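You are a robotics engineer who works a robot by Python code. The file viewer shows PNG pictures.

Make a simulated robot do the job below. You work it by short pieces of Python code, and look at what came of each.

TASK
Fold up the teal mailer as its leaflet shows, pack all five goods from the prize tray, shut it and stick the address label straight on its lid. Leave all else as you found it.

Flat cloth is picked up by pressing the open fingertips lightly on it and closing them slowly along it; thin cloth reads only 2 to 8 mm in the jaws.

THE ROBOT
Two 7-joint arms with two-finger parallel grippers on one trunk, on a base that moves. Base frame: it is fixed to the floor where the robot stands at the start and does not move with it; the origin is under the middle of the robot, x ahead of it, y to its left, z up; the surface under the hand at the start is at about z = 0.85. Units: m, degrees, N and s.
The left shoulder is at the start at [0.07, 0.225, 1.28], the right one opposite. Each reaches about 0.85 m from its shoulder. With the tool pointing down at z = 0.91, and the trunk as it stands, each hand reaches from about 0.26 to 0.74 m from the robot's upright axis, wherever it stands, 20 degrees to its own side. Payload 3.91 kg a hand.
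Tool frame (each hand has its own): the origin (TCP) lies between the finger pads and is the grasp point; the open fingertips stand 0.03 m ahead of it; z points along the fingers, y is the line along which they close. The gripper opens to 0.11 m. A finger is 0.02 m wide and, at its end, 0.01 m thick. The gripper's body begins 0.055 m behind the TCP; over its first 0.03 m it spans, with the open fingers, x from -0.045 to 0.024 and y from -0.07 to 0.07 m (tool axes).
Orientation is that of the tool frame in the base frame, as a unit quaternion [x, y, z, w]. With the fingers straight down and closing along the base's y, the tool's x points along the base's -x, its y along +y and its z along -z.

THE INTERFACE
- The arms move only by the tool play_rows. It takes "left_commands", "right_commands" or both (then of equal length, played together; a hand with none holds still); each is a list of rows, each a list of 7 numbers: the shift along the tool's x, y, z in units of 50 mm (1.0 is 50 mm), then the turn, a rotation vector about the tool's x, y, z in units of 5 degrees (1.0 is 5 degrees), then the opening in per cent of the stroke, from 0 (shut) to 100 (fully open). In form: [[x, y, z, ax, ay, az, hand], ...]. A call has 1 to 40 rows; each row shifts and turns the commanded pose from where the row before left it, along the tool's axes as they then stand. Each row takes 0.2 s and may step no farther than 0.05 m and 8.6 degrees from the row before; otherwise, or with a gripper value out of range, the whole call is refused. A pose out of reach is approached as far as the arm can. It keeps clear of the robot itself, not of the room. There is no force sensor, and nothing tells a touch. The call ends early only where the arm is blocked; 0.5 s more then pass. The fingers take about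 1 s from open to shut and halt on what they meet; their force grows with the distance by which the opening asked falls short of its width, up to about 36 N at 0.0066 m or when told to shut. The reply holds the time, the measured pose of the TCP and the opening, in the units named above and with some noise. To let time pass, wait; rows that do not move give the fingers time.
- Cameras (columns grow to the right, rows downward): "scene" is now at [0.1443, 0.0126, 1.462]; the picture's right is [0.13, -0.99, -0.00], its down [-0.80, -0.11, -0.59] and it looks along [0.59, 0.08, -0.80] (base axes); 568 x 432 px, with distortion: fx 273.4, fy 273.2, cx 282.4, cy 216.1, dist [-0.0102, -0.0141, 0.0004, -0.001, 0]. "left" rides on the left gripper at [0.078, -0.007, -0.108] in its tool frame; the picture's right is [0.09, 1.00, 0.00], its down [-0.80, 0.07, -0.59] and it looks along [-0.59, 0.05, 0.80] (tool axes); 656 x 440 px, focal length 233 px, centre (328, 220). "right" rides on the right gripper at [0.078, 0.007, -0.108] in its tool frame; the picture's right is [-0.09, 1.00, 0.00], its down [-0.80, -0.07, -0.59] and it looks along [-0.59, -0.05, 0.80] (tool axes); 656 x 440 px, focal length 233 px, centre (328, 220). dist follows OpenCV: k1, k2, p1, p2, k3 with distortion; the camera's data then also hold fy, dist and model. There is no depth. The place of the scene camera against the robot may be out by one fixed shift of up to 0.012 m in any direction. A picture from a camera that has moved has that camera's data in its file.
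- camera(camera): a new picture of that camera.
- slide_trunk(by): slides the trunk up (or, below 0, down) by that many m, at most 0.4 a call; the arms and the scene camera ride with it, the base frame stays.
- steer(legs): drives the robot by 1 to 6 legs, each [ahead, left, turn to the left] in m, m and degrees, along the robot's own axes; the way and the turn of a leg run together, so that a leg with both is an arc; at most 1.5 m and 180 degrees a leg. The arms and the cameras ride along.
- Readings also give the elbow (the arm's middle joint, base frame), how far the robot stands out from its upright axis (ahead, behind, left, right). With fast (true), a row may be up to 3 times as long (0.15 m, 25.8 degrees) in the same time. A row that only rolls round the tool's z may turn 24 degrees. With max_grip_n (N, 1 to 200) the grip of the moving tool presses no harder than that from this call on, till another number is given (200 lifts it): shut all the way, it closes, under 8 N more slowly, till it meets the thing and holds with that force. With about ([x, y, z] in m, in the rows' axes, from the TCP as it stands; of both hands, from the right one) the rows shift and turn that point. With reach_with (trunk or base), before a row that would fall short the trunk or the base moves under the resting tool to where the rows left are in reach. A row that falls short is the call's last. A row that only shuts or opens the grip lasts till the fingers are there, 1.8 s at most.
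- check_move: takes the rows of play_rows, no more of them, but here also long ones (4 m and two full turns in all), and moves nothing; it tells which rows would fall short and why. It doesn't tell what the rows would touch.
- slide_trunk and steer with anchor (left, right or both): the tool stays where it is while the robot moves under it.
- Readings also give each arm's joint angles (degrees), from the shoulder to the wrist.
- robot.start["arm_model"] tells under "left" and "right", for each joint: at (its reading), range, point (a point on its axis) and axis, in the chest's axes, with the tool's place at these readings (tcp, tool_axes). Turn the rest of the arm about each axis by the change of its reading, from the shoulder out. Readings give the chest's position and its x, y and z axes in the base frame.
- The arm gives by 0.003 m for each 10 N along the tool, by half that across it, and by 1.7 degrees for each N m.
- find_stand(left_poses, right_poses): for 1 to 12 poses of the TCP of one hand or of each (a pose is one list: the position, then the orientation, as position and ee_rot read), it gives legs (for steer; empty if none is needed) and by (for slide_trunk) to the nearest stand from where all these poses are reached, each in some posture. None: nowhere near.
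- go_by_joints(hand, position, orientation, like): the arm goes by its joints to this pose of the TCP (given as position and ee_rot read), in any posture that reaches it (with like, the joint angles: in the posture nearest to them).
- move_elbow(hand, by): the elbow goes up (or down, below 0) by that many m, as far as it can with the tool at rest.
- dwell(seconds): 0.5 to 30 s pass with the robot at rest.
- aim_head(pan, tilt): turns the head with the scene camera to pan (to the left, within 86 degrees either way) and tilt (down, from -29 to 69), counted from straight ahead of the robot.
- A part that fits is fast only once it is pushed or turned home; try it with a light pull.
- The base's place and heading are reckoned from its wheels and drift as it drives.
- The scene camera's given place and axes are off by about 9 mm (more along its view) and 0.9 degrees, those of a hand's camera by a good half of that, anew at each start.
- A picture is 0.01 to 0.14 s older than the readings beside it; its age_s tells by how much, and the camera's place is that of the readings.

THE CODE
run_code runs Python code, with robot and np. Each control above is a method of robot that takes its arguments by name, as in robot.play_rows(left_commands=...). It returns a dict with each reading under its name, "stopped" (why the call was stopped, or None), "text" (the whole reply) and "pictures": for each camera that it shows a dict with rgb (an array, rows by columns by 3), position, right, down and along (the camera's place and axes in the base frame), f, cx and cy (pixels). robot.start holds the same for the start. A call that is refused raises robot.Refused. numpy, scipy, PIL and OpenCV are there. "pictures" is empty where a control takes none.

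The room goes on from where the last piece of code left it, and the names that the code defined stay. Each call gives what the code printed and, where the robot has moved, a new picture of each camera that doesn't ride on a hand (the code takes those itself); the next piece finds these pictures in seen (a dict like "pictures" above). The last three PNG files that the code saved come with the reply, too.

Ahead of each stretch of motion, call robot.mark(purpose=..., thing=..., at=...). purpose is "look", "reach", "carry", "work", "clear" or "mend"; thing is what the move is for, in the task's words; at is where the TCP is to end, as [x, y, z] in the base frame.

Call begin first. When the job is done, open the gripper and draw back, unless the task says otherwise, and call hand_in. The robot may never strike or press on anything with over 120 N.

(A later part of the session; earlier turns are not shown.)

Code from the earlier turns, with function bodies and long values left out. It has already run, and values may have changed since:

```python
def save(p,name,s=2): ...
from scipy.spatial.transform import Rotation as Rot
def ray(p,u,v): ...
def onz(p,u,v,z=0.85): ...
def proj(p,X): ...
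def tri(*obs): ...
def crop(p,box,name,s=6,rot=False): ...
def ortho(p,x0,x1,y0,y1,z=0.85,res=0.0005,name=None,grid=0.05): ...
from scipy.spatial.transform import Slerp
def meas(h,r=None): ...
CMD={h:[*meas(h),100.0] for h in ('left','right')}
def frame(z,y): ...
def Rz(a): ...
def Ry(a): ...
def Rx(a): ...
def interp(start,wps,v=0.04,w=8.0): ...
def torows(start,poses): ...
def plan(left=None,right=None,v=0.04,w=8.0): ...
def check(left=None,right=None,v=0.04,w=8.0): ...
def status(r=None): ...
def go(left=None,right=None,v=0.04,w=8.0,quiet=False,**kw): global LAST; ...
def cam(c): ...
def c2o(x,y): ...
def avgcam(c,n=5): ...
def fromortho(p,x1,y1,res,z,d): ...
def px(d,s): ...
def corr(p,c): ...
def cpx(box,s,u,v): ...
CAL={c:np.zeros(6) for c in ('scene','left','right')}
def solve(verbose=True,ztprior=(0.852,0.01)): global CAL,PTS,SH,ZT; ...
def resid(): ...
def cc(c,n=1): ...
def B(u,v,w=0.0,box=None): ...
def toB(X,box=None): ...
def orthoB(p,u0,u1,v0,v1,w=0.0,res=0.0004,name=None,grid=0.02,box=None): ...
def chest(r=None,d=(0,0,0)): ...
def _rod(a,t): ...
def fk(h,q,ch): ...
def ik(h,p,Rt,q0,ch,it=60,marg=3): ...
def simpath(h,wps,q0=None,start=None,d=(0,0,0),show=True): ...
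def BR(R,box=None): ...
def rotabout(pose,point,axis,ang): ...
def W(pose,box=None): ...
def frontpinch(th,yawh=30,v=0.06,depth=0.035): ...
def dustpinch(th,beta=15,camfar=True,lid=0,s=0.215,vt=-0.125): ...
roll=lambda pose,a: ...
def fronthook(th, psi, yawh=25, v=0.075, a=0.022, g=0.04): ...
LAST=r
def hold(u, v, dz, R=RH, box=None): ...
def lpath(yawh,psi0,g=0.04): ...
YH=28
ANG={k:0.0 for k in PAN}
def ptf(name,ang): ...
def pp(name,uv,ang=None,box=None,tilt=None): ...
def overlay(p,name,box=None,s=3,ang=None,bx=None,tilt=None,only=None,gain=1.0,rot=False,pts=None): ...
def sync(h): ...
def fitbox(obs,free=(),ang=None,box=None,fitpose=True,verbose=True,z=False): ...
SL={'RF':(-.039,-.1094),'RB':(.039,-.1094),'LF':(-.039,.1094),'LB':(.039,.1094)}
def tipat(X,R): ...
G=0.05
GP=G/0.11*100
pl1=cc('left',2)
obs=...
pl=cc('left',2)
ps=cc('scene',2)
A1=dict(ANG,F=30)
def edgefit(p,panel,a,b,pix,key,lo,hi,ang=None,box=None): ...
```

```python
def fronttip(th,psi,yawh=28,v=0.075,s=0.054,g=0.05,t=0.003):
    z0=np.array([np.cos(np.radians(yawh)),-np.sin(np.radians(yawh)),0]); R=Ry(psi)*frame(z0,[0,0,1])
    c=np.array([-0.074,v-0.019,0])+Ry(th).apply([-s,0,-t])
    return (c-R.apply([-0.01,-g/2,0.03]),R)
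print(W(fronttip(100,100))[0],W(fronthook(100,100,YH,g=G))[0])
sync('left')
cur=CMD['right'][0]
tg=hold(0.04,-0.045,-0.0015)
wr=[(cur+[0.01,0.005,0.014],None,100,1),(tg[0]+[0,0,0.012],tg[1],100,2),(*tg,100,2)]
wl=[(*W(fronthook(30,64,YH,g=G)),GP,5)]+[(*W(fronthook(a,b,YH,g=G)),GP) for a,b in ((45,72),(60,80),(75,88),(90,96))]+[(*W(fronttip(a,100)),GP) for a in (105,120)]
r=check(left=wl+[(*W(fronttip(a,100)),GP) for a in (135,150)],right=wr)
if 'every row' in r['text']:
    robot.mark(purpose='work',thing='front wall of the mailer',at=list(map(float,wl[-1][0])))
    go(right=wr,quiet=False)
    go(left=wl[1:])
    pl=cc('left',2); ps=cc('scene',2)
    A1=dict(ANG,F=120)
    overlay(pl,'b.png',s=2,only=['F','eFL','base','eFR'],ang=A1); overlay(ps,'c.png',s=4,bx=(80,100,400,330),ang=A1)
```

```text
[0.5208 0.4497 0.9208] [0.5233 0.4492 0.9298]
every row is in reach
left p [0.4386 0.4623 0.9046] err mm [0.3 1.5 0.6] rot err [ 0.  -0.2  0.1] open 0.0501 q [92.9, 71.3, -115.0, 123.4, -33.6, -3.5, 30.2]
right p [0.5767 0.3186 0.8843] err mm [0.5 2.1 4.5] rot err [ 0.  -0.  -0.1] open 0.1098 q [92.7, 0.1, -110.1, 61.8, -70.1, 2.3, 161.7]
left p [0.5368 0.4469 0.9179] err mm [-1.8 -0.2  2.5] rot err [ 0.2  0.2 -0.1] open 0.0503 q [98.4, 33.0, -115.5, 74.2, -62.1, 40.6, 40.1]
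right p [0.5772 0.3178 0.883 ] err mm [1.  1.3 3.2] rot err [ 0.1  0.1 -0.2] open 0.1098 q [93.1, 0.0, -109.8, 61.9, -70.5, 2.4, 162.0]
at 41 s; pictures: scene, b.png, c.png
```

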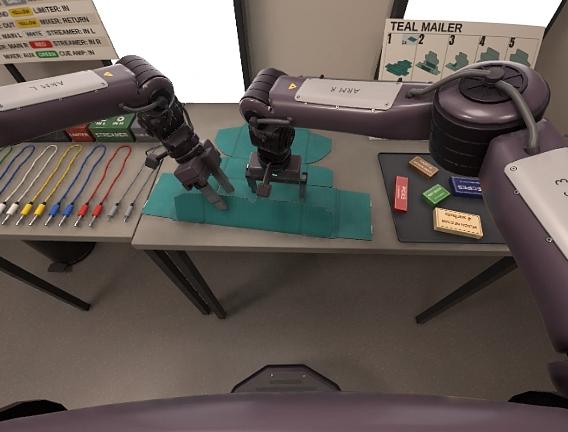

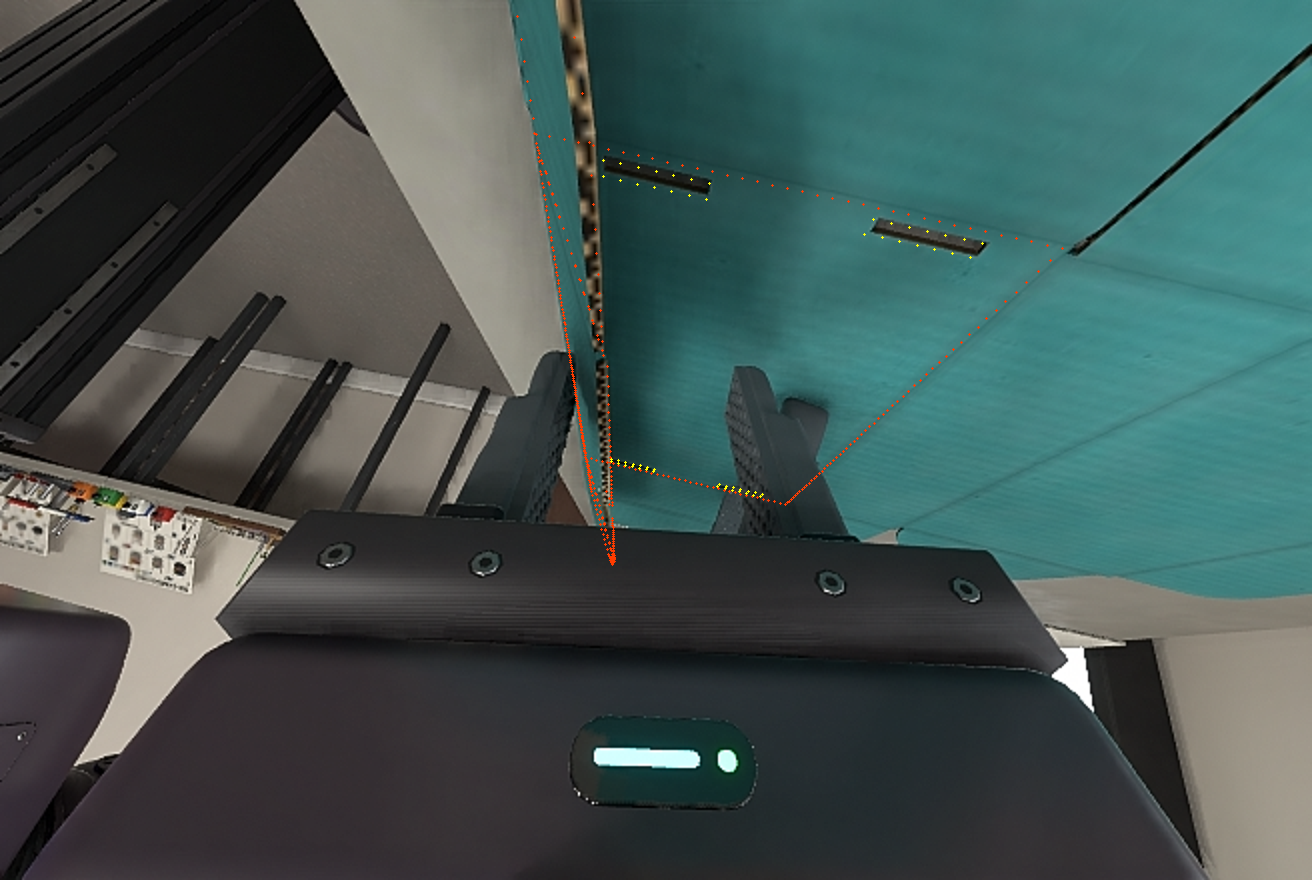

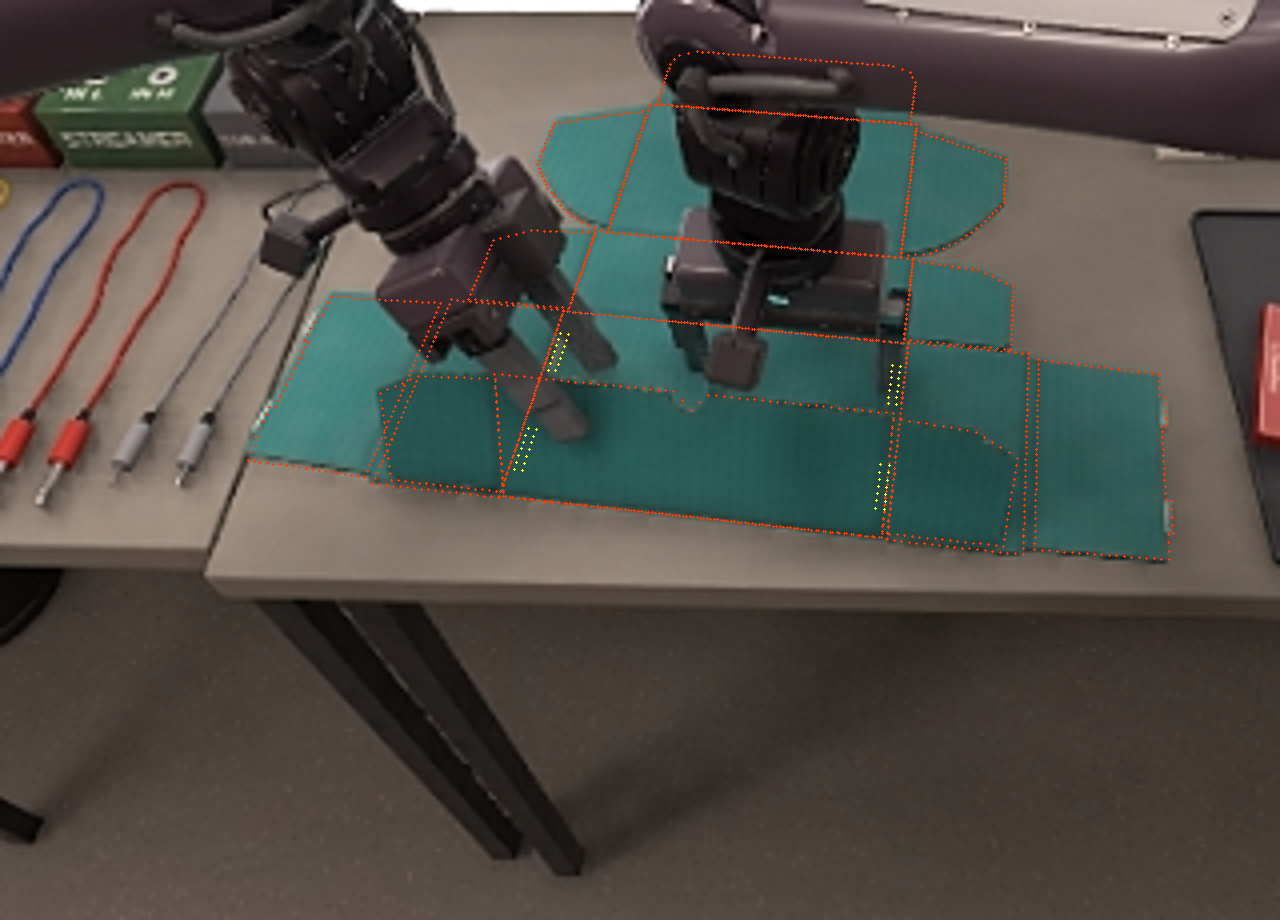

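```python
def errn(h): return np.round((meas(h)[0]-CMD[h][0])*1000,1)
for a in (134,148):
    ok=go(left=[(*W(fronttip(a,100)),GP,2)])
    print(LAST['chest position'],LAST['chest axes'])
    if not ok or np.linalg.norm(errn('left'))>6: break
pl=cc('left',2); ps=cc('scene',2)
A1=dict(ANG,F=a)
overlay(pl,'b.png',s=2,only=['F','eFL','base','eFR'],ang=A1); overlay(ps,'c.png',s=4,bx=(80,100,400,330),ang=A1)
```

```text
left p [0.5492 0.4453 0.9111] err mm [-0.2 -0.2  3.1] rot err [ 0.1  0.2 -0.1] open 0.0503 q [97.5, 30.5, -116.4, 70.1, -61.8, 41.9, 38.8]
right p [0.5774 0.3178 0.8831] err mm [1.2 1.3 3.3] rot err [ 0.1  0.1 -0.2] open 0.1098 q [93.1, 0.1, -109.8, 62.0, -70.5, 2.4, 162.0]
[0.0042, 0.3026, 1.2109] [[1.0, 0.0029, -0.0033], [-0.0029, 1.0, -0.001], [0.0033, 0.001, 1.0]]
left p [0.5548 0.4454 0.9057] err mm [-3.4  1.1  7.4] rot err [-0.   1.  -0.1] open 0.0516 q [96.6, 27.7, -117.6, 65.5, -62.0, 44.5, 37.4]
right p [0.5772 0.3177 0.883 ] err mm [1.  1.2 3.2] rot err [ 0.  -0.1 -0.2] open 0.1099 q [93.0, -0.1, -110.0, 61.6, -70.3, 2.3, 161.9]
[0.0014, 0.3029, 1.2113] [[1.0, 0.0031, -0.0016], [-0.0031, 1.0, -0.0009], [0.0016, 0.0009, 1.0]]
at 43 s; pictures: scene, b.png, c.png
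```

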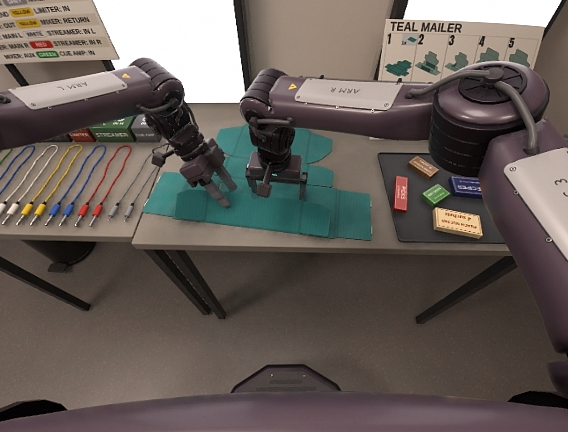

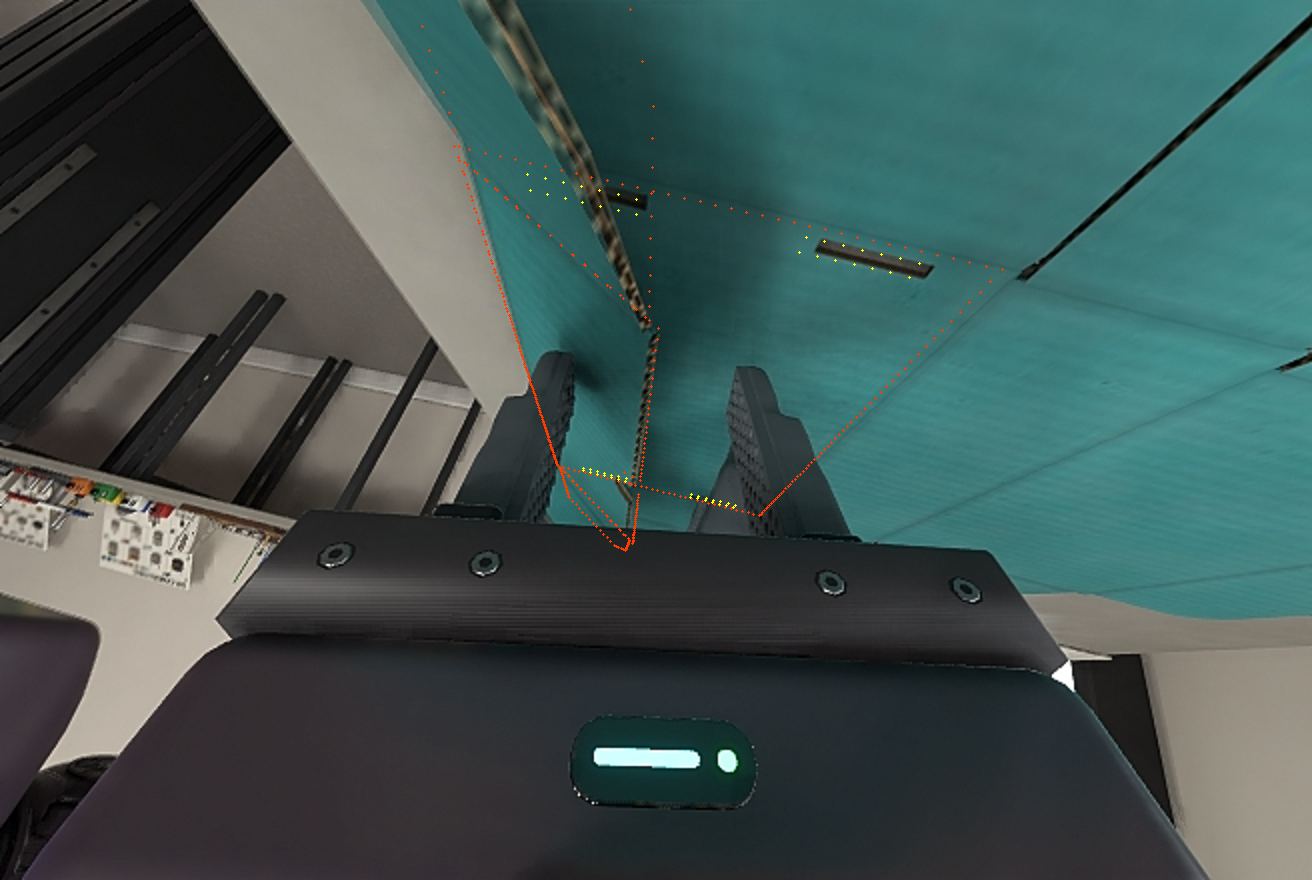

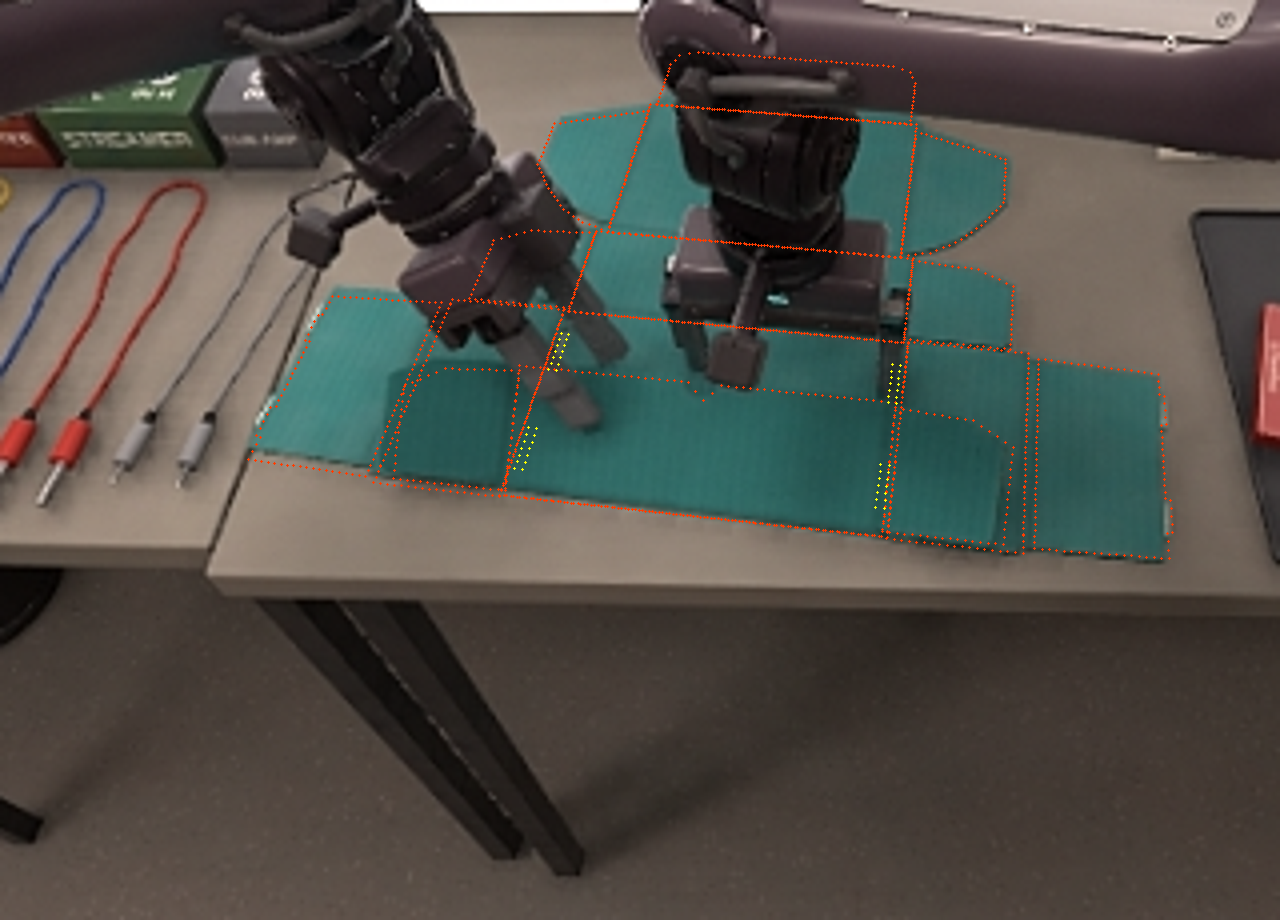

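```python
obs=[(pl,'base',SL['LB'],cpx((0,0),2,875,258)),(pl,'base',(.075,.1155),cpx((0,0),2,1022,277)),(ps,'iR',(-.068,-.276),cpx((80,100),4,1166,561)),(ps,'iL',(-.068,.276),cpx((80,100),4,251,451)),(ps,'iL',(.068,.276),cpx((80,100),4,335,289))]
_,BOX=fitbox(obs,ang=dict(ANG,F=138))
print(edgefit(pl,'F',(-.152,.11),(-.152,-.11),[cpx((0,0),2,656,345),cpx((0,0),2,640,470)],'F',100,170))
go(left=[(*W(fronttip(a,100)),GP) for a in (125,105)]+[(*W(fronthook(a,b,YH,g=G)),GP) for a,b in ((85,94),(62,84))])
pl=cc('left',2); ps=cc('scene',2)
A1=dict(ANG,F=75)
overlay(pl,'b.png',s=2,only=['F','eFL','base','eFR'],ang=A1); overlay(ps,'c.png',s=4,bx=(80,100,400,330),ang=A1)
```

```text
box [array([0.551 , 0.3665, 0.85  ]), np.float64(-9.163570753062988)] {} res [[-0.3, 1.1], [0.1, -1.0], [-0.2, -0.1], [-0.2, -0.5], [0.3, -0.2]]
(np.float64(0.7051735256434721), np.float64(143.25))
left p [0.4771 0.4573 0.9293] err mm [ 0.6 -1.   1.7] rot err [ 0.1 -0.   0.2] open 0.0503 q [100.3, 55.2, -111.8, 105.9, -52.2, 18.8, 43.5]
right p [0.5773 0.3177 0.883 ] err mm [1.1 1.2 3.2] rot err [-0.1  0.1 -0.2] open 0.1099 q [93.2, 0.2, -109.8, 62.1, -70.6, 2.4, 162.1]
at 45 s; pictures: scene, b.png, c.png
```

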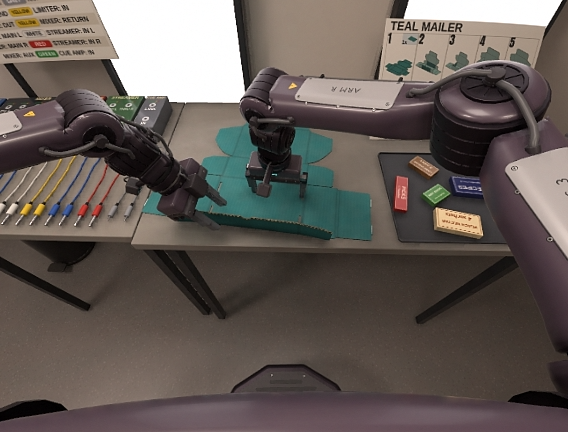

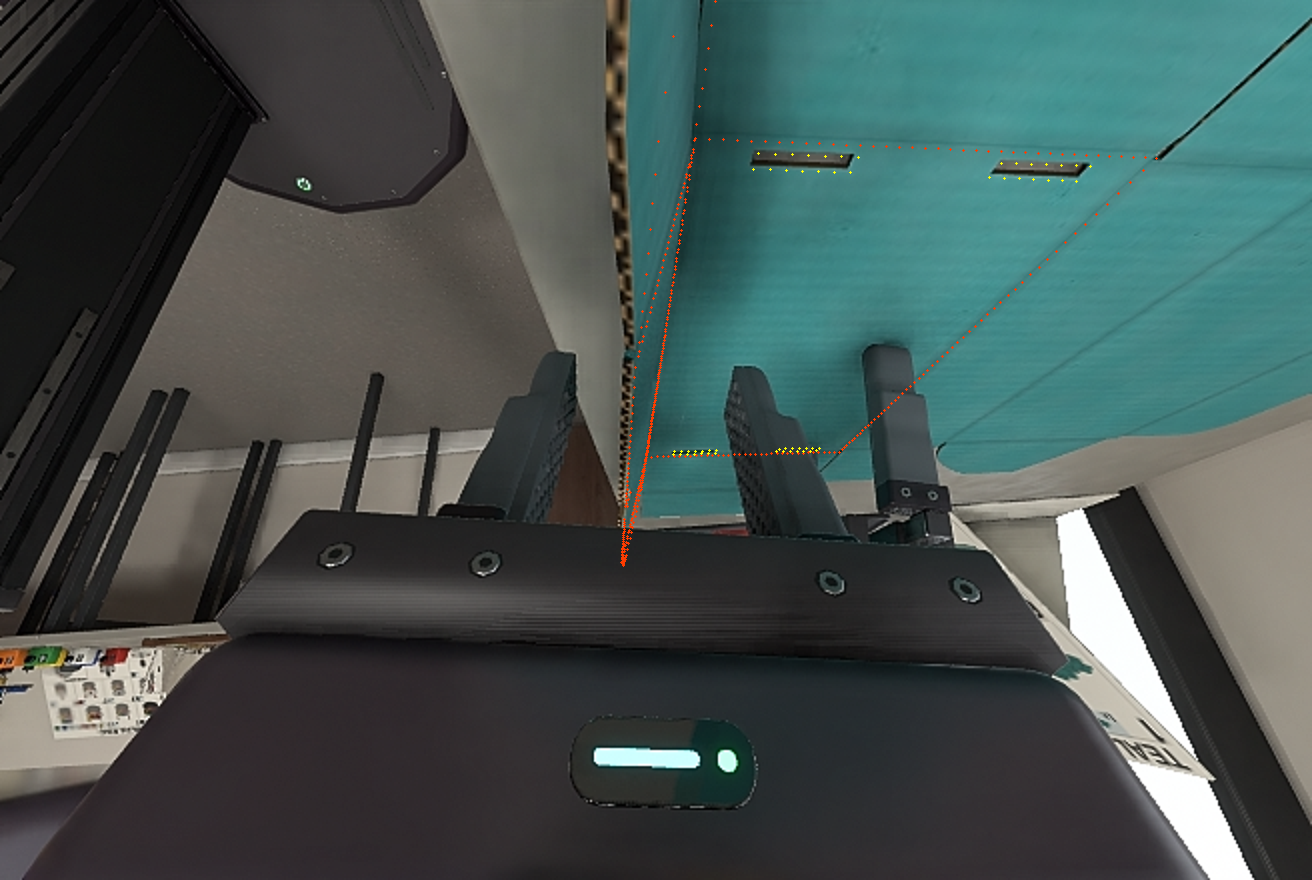

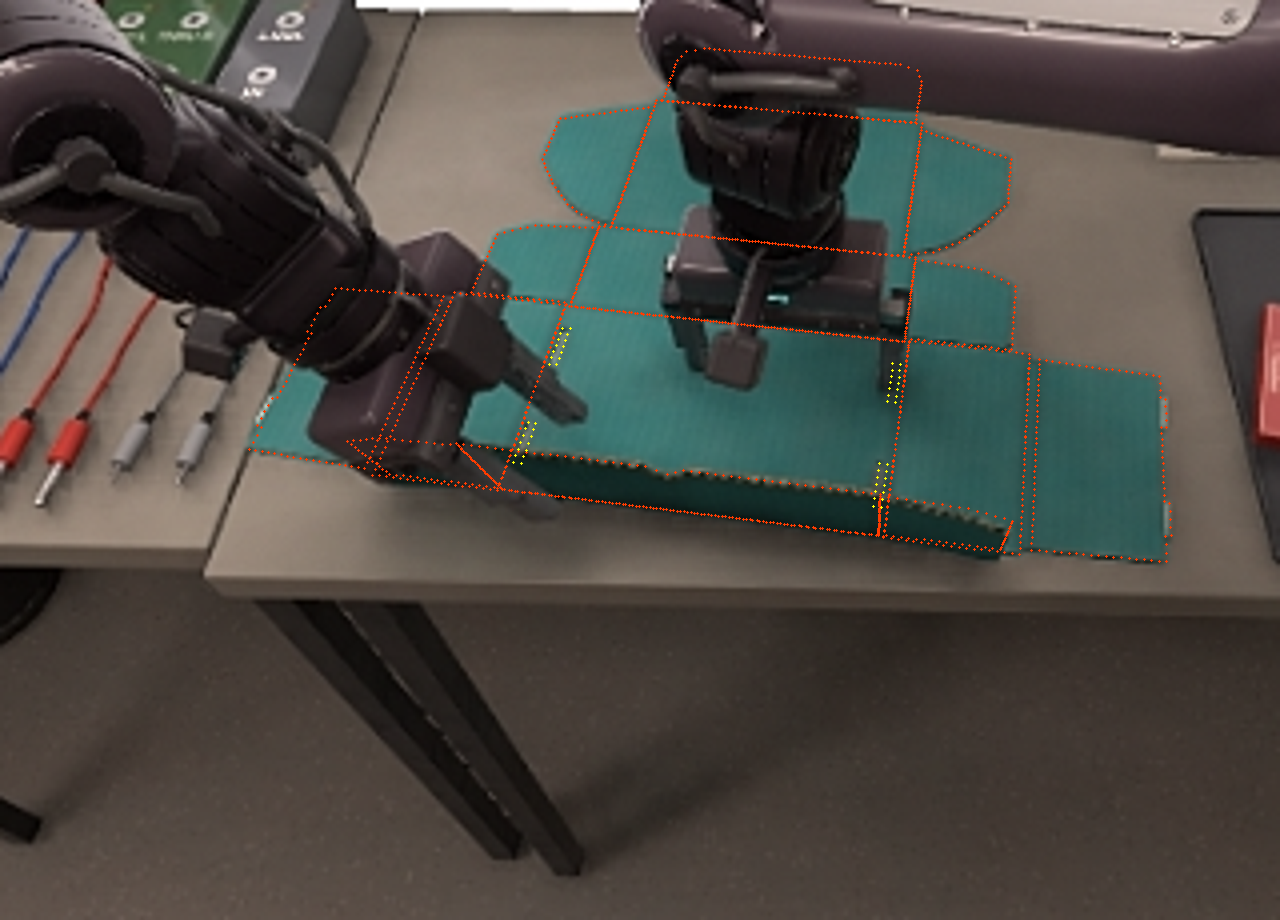

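```python
CAL0={k:v.copy() for k,v in CAL.items()}
import io,contextlib
with contextlib.redirect_stdout(io.StringIO()) as f: solve(ztprior=(0.8522,0.0003))
print('\n'.join(f.getvalue().split('\n')[:4]))
for k in ('iRB','iLF','sRF','sLB','eFL'): print(k,PTS[k])
ZB=0.852; BOX[0][2]=ZB
pl=cc('left',3); ps=cc('scene',3); pr=cc('right',3)
obs=[(pl,'base',SL['LF'],cpx((0,0),2,802,159)),(pl,'base',SL['LB'],cpx((0,0),2,1040,168)),(pl,'dR',(.152,-.104),cpx((0,0),2,944,444)),(ps,'iR',(-.068,-.276),cpx((80,100),4,1166,561)),(ps,'iL',(-.068,.276),cpx((80,100),4,251,451)),(ps,'iL',(.068,.276),cpx((80,100),4,335,289)),(ps,'iR',(.068,-.276),cpx((80,100),4,1160,376))]
ANG['F']=74.5
_,BOX=fitbox(obs)
print(edgefit(pl,'F',(-.152,.11),(-.152,-.11),[cpx((0,0),2,630,360),cpx((0,0),2,625,470)],'F',50,100))
overlay(pr,'a.png',s=2); overlay(pl,'b.png',s=2)
```

```text
rms 0.6685654272214349 zt 0.8515438904551886 +- 0.0006368317460670526 shift [-0.0011 -0.0033 -0.0036]
scene [-0.4336 -3.3479 -3.9973] [ 0.4613 -0.0757  1.0569] sd [1.7225 2.1113 1.2104]
left [-0.212  -3.2505  1.6796] [-0.4174 -0.0419  0.1185] sd [0.4628 0.4881 0.6958]
right [-4.896  -3.4128  7.6716] [-0.004   0.3028 -0.2007] sd [0.4267 0.5447 0.4961]
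iRB [0.5988 0.1422 0.85  ]
iLF [0.5613 0.7085 0.8515]
sRF [0.5216 0.3256 0.8517]
sLB [0.6375 0.5268 0.8517]
eFL [0.4817 0.6284 0.8516]
box [array([0.5492, 0.3691, 0.852 ]), np.float64(-9.156854144075483)] {} res [[-0.2, 0.5], [0.5, 0.5], [0.1, -0.1], [-0.4, 0.5], [-2.1, -0.0], [-1.4, -0.2], [-0.6, 0.1]]
(np.float64(0.15367919202584931), np.float64(75.75))
at 45 s; pictures: a.png, b.png
```

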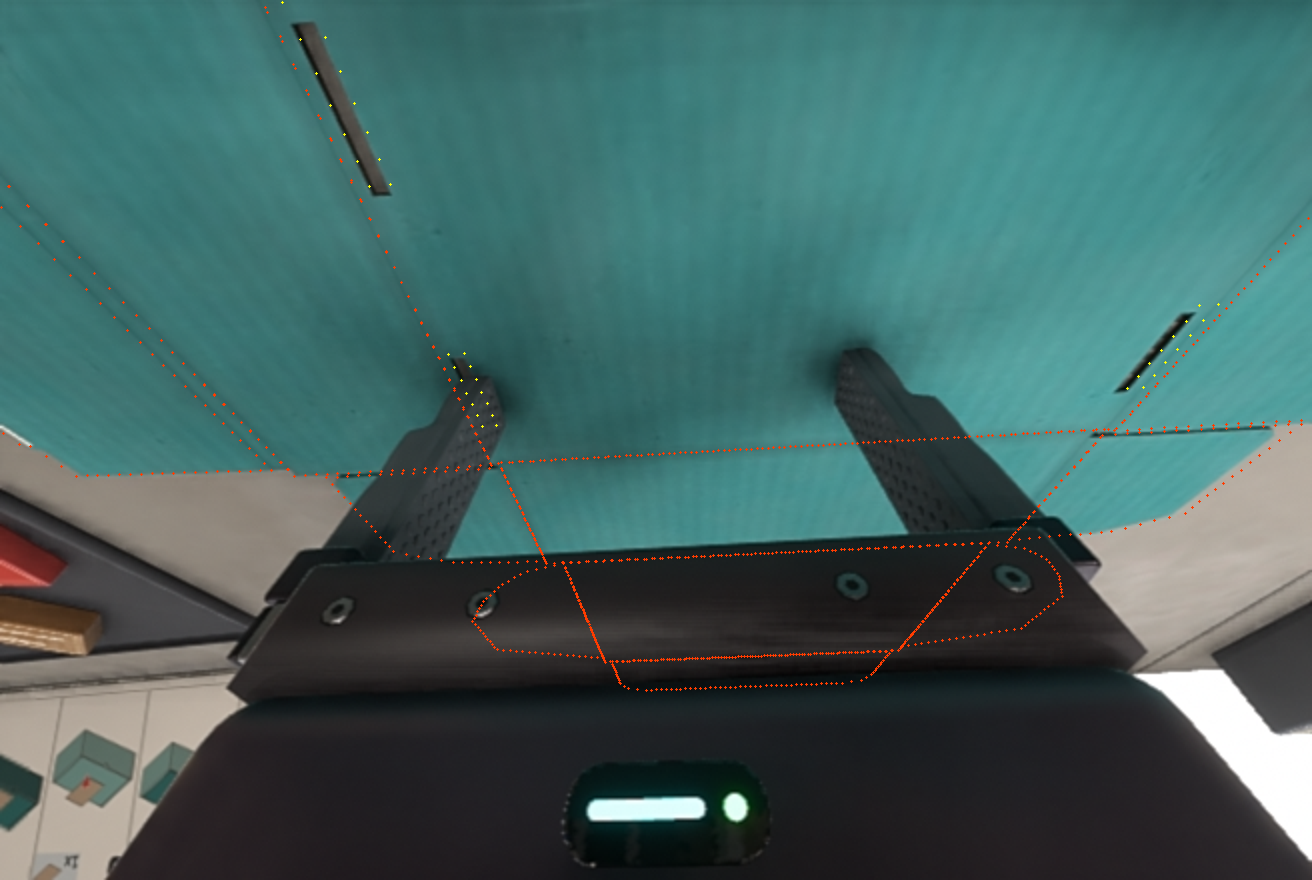

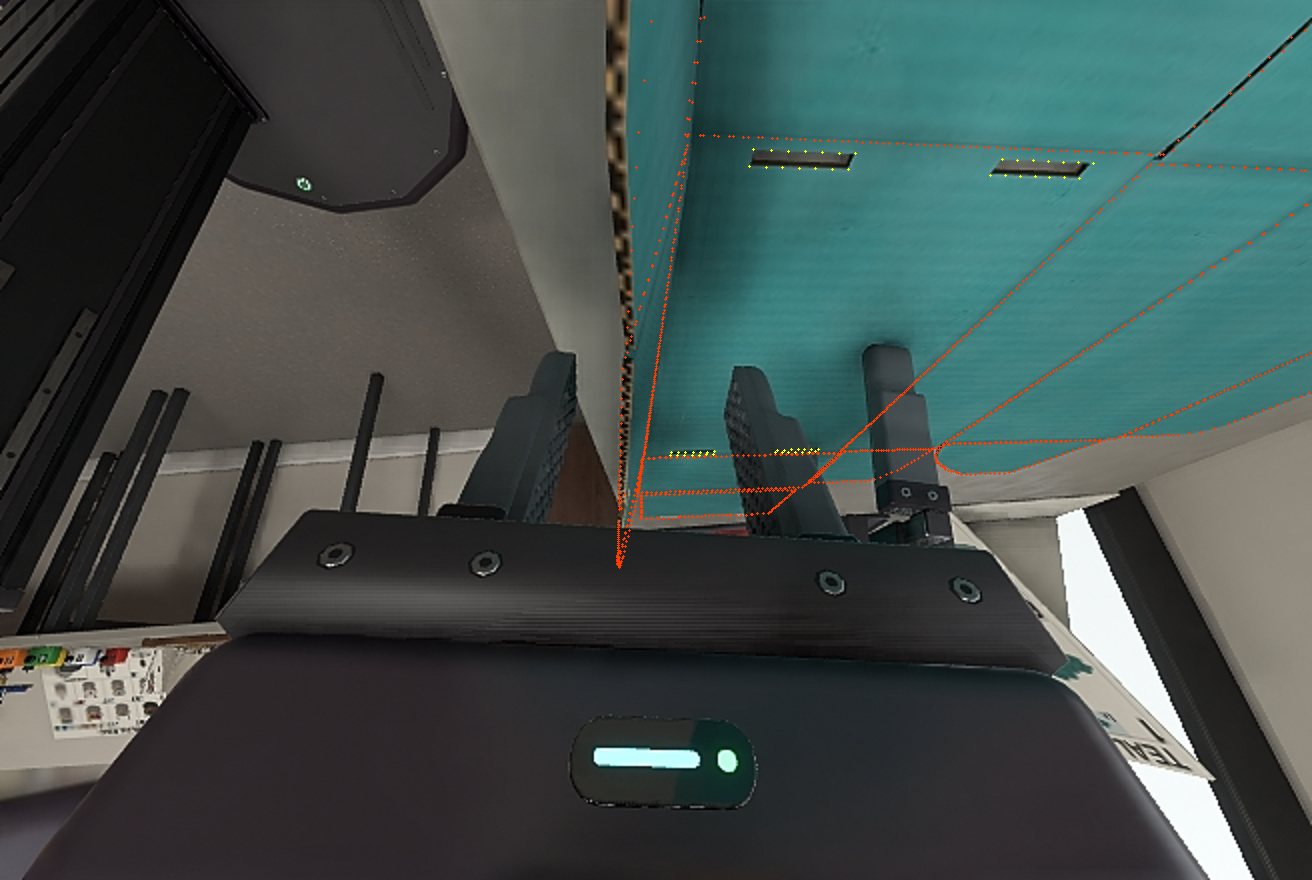

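```python
BOX[0][1]-=0.001; ANG['F']=75.0
def fpinch(th,yawh=28,v=0.06,s=0.05):
    z=np.array([np.cos(np.radians(yawh)),-np.sin(np.radians(yawh)),0]); R=frame(z,[0,0,1])
    tip=np.array([-0.074-s,v,-0.0012]); return rotabout((tip-0.03*z,R),np.array([-0.074,0,0.]),[0,1,0],th)
roll=lambda pose,a: rotabout(pose,np.array([0,0.18,0.]),[-1,0,0],a)
def up(pose,dz): return (pose[0]+[0,0,dz],pose[1])
W2=[np.array([0.505,0.355,ZB]),-10.0]
DP=dict(beta=0,s=0.222,vt=-0.133)
Lp=W(fpinch(75)); Lr=W(roll(fpinch(75),13),W2)
Rg=W(roll(dustpinch(0,**DP),13),W2); Rpre=(Rg[0]+Rg[1].apply([0,0,-0.06]),Rg[1])
print(Lp[0],Lr[0],Rg[0],Rpre[0])
cur,Rc=CMD['right'][:2]
sl=Slerp([0,1],Rot.concatenate([Rc,Rg[1]]))
print('turn',np.degrees((Rc.inv()*Rg[1]).as_rotvec()))
wr=[(cur+[0.005,-0.005,0.05],Rc,100),(np.array([0.66,0.19,0.985]),sl(0.55),70),(*Rpre,55)]
seq=[(0,13,0),(15,10,0),(30,6,0),(45,2,0),(60,0,0),(90,0,0),(110,0,-8),(136,0,-20)]
wr2=[(*up(W(roll(dustpinch(a,lid=l,**DP),f),W2),0.003),0) for a,f,l in seq]
wl2=[(*up(W(roll(fpinch(75-max(0,a-90)/46*10),f),W2),0.003),0) for a,f,l in seq]
q,st,_=simpath('right',wr+wr2)
def checklong(**kw):
    args={}
    for h,wps in kw.items(): args[h+'_commands']=torows(CMD[h],[(w[0],w[1],w[2]) for w in wps])
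    r=robot.check_move(**args); print(r['text']); return r
checklong(right=wr+wr2); checklong(left=[(*Lp,0),(*Lr,0)]+wl2)
```

```text
[0.4672 0.4563 0.9256] [0.4277 0.4634 0.9475] [0.6968 0.1644 0.9282] [0.6867 0.1068 0.9417]
turn [ -10.1277 -106.9523 -134.8313]
right [0.581 0.311 0.93 ] q [  97.    1. -108.   62.  -74.    5.  161.] err 0.0mm 0.0deg elbow [0.37 0.09 1.24] wrist [0.55 0.32 1.12]
right [0.66  0.19  0.985] q [ 110.   39. -139.   97.    5.  -13.   68.] err 0.0mm 0.0deg elbow [ 0.3  -0.1   1.28] wrist [0.52 0.1  1.07]
right [0.687 0.107 0.942] q [  66.   21. -102.   12.   39.   83.   13.] err 0.2mm 0.0deg elbow [ 0.33 -0.01  1.09] wrist [ 0.65 -0.08  0.98]
right [0.697 0.164 0.931] q [  66.   15. -105.   11.   36.   78.   12.] err 0.1mm 0.0deg elbow [0.34 0.02 1.09] wrist [ 0.66 -0.02  0.97]
right [0.693 0.168 0.951] q [  66.   16. -104.   11.   46.   77.    6.] err 0.0mm 0.0deg elbow [0.34 0.02 1.09] wrist [ 0.66 -0.02  0.98]
right [0.678 0.169 0.964] q [  64.   17. -104.   13.   60.   75.    3.] err 0.0mm 0.0deg elbow [0.33 0.01 1.08] wrist [ 0.65 -0.02  0.98]
right [0.654 0.167 0.971] q [  62.   17. -106.   12.   77.   71.    2.] err 0.0mm 0.0deg elbow [0.32 0.01 1.07] wrist [ 0.62 -0.02  0.98]
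right [0.623 0.169 0.983] q [  78.   29. -142.   42.   81.   39.  -20.] err 0.1mm 0.0deg elbow [ 0.33 -0.05  1.14] wrist [ 0.59 -0.02  0.98]
right [0.551 0.181 1.003] q [  94.   46. -144.   82.   58.   40.  -79.] err 0.0mm 0.0deg elbow [ 0.29 -0.13  1.21] wrist [ 0.52 -0.01  1.  ]
right [0.51  0.189 0.997] q [  95.   52. -144.   94.   50.   39. -101.] err 0.0mm 0.0deg elbow [ 0.27 -0.15  1.21] wrist [0.48 0.   1.  ]
right [0.465 0.196 0.973] q [  93.   56. -144.  101.   45.   39. -125.] err 0.0mm 0.0deg elbow [ 0.25 -0.16  1.2 ] wrist [0.43 0.01 0.97]
every row is in reach
every row is in reach
at 45 s; pictures: scene
```

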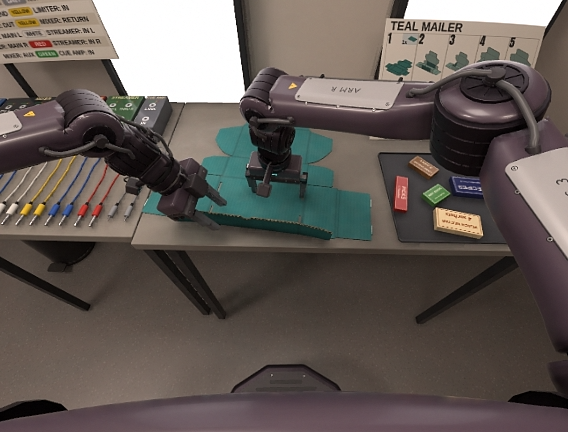

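```python
W2=[np.array([0.490,0.355,ZB]),-10.0]
DP=dict(beta=0,s=0.217,vt=-0.132)
sync('left')
Lp=W(fpinch(75)); Lr=W(roll(fpinch(75),13),W2)
Rg=W(roll(dustpinch(0,**DP),13),W2); Rpre=(Rg[0]+Rg[1].apply([0,0,-0.055]),Rg[1])
cur,Rc=CMD['right'][:2]; sl=Slerp([0,1],Rot.concatenate([Rc,Rg[1]]))
robot.mark(purpose='reach',thing='front wall of the mailer',at=list(map(float,Lp[0])))
go(left=[(*Lp,25,3),(None,None,0,1)],right=[(None,None,100,3),(cur+[0.005,-0.005,0.035],Rc,100,1)])
pl=cc('left'); overlay(pl,'b.png',s=2)
```

```text
left p [0.4668 0.4569 0.9251] err mm [-0.4  0.6 -0.5] rot err [-0.1 -0.5 -0.2] open 0.0027 q [98.6, 62.0, -112.0, 114.2, -45.6, 9.1, 39.5]
right p [0.5799 0.3126 0.9118] err mm [-1.3  1.1 -3. ] rot err [-0.2  0.1  0.2] open 0.1099 q [96.6, 1.5, -109.2, 64.3, -72.5, 4.6, 162.3]
at 47 s; pictures: scene, b.png
```

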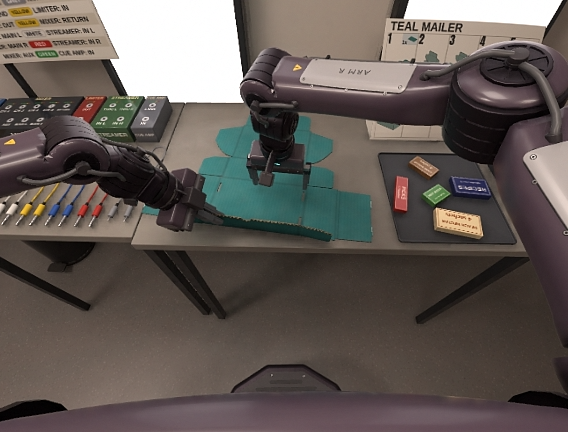

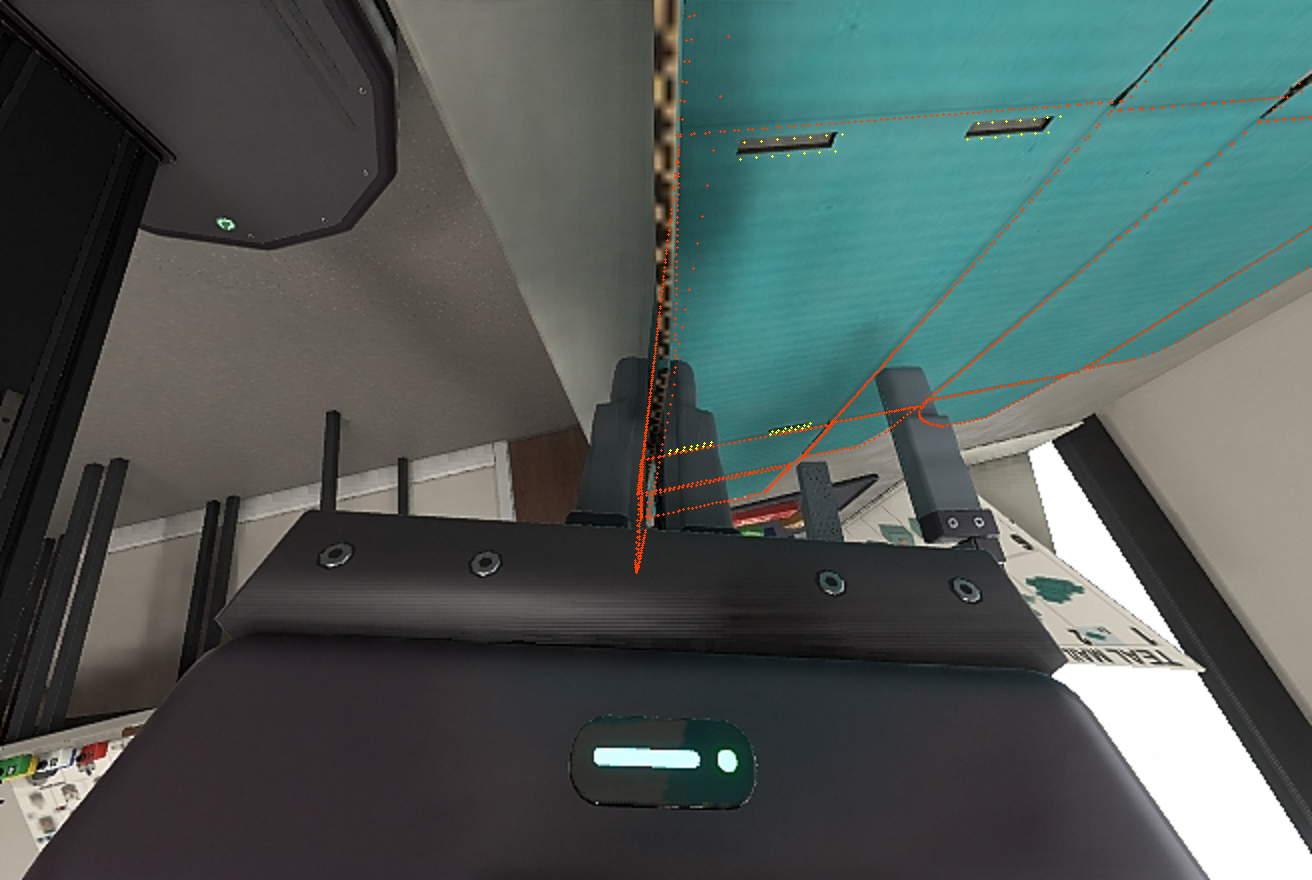

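```python
sync('right')
wr=[(np.array([0.635,0.20,0.985]),sl(0.5),75,11),(np.array([0.668,0.115,0.955]),sl(0.88),58,8),(*Rpre,55,4)]
wl=[(None,None,0,8),(*W(roll(fpinch(75),2),W2),0,9),(*Lr,0,6)]
r=check(left=wl,right=wr)
if 'every row' in r['text']:
    robot.mark(purpose='reach',thing="right flap of the mailer's lid",at=list(map(float,Rpre[0])))
    go(left=wl,right=wr)
    BOX=[W2[0].copy(),W2[1]]
    TL=(np.array([0,0.18,0.]),[-1,0,0],13)
    pl=cc('left',2); ps=cc('scene',2); pr=cc('right',2)
    overlay(pr,'a.png',s=2,tilt=TL); overlay(pl,'b.png',s=2,tilt=TL); overlay(ps,'c.png',s=4,bx=(120,80,440,310),tilt=TL)
```

```text
every row is in reach
left p [0.4124 0.4635 0.9453] err mm [-0.3  0.1 -2.2] rot err [ 0.3 -0.2 -0.3] open 0.0027 q [96.1, 76.6, -111.0, 122.8, -40.5, 18.0, 35.9]
right p [0.6688 0.1115 0.9412] err mm [ 1.1 -1.9  0.9] rot err [-0.   0.4  0.2] open 0.0599 q [72.7, 34.8, -113.1, 39.2, 35.6, 68.7, 8.1]
at 54 s; pictures: scene, a.png, b.png, c.png
```

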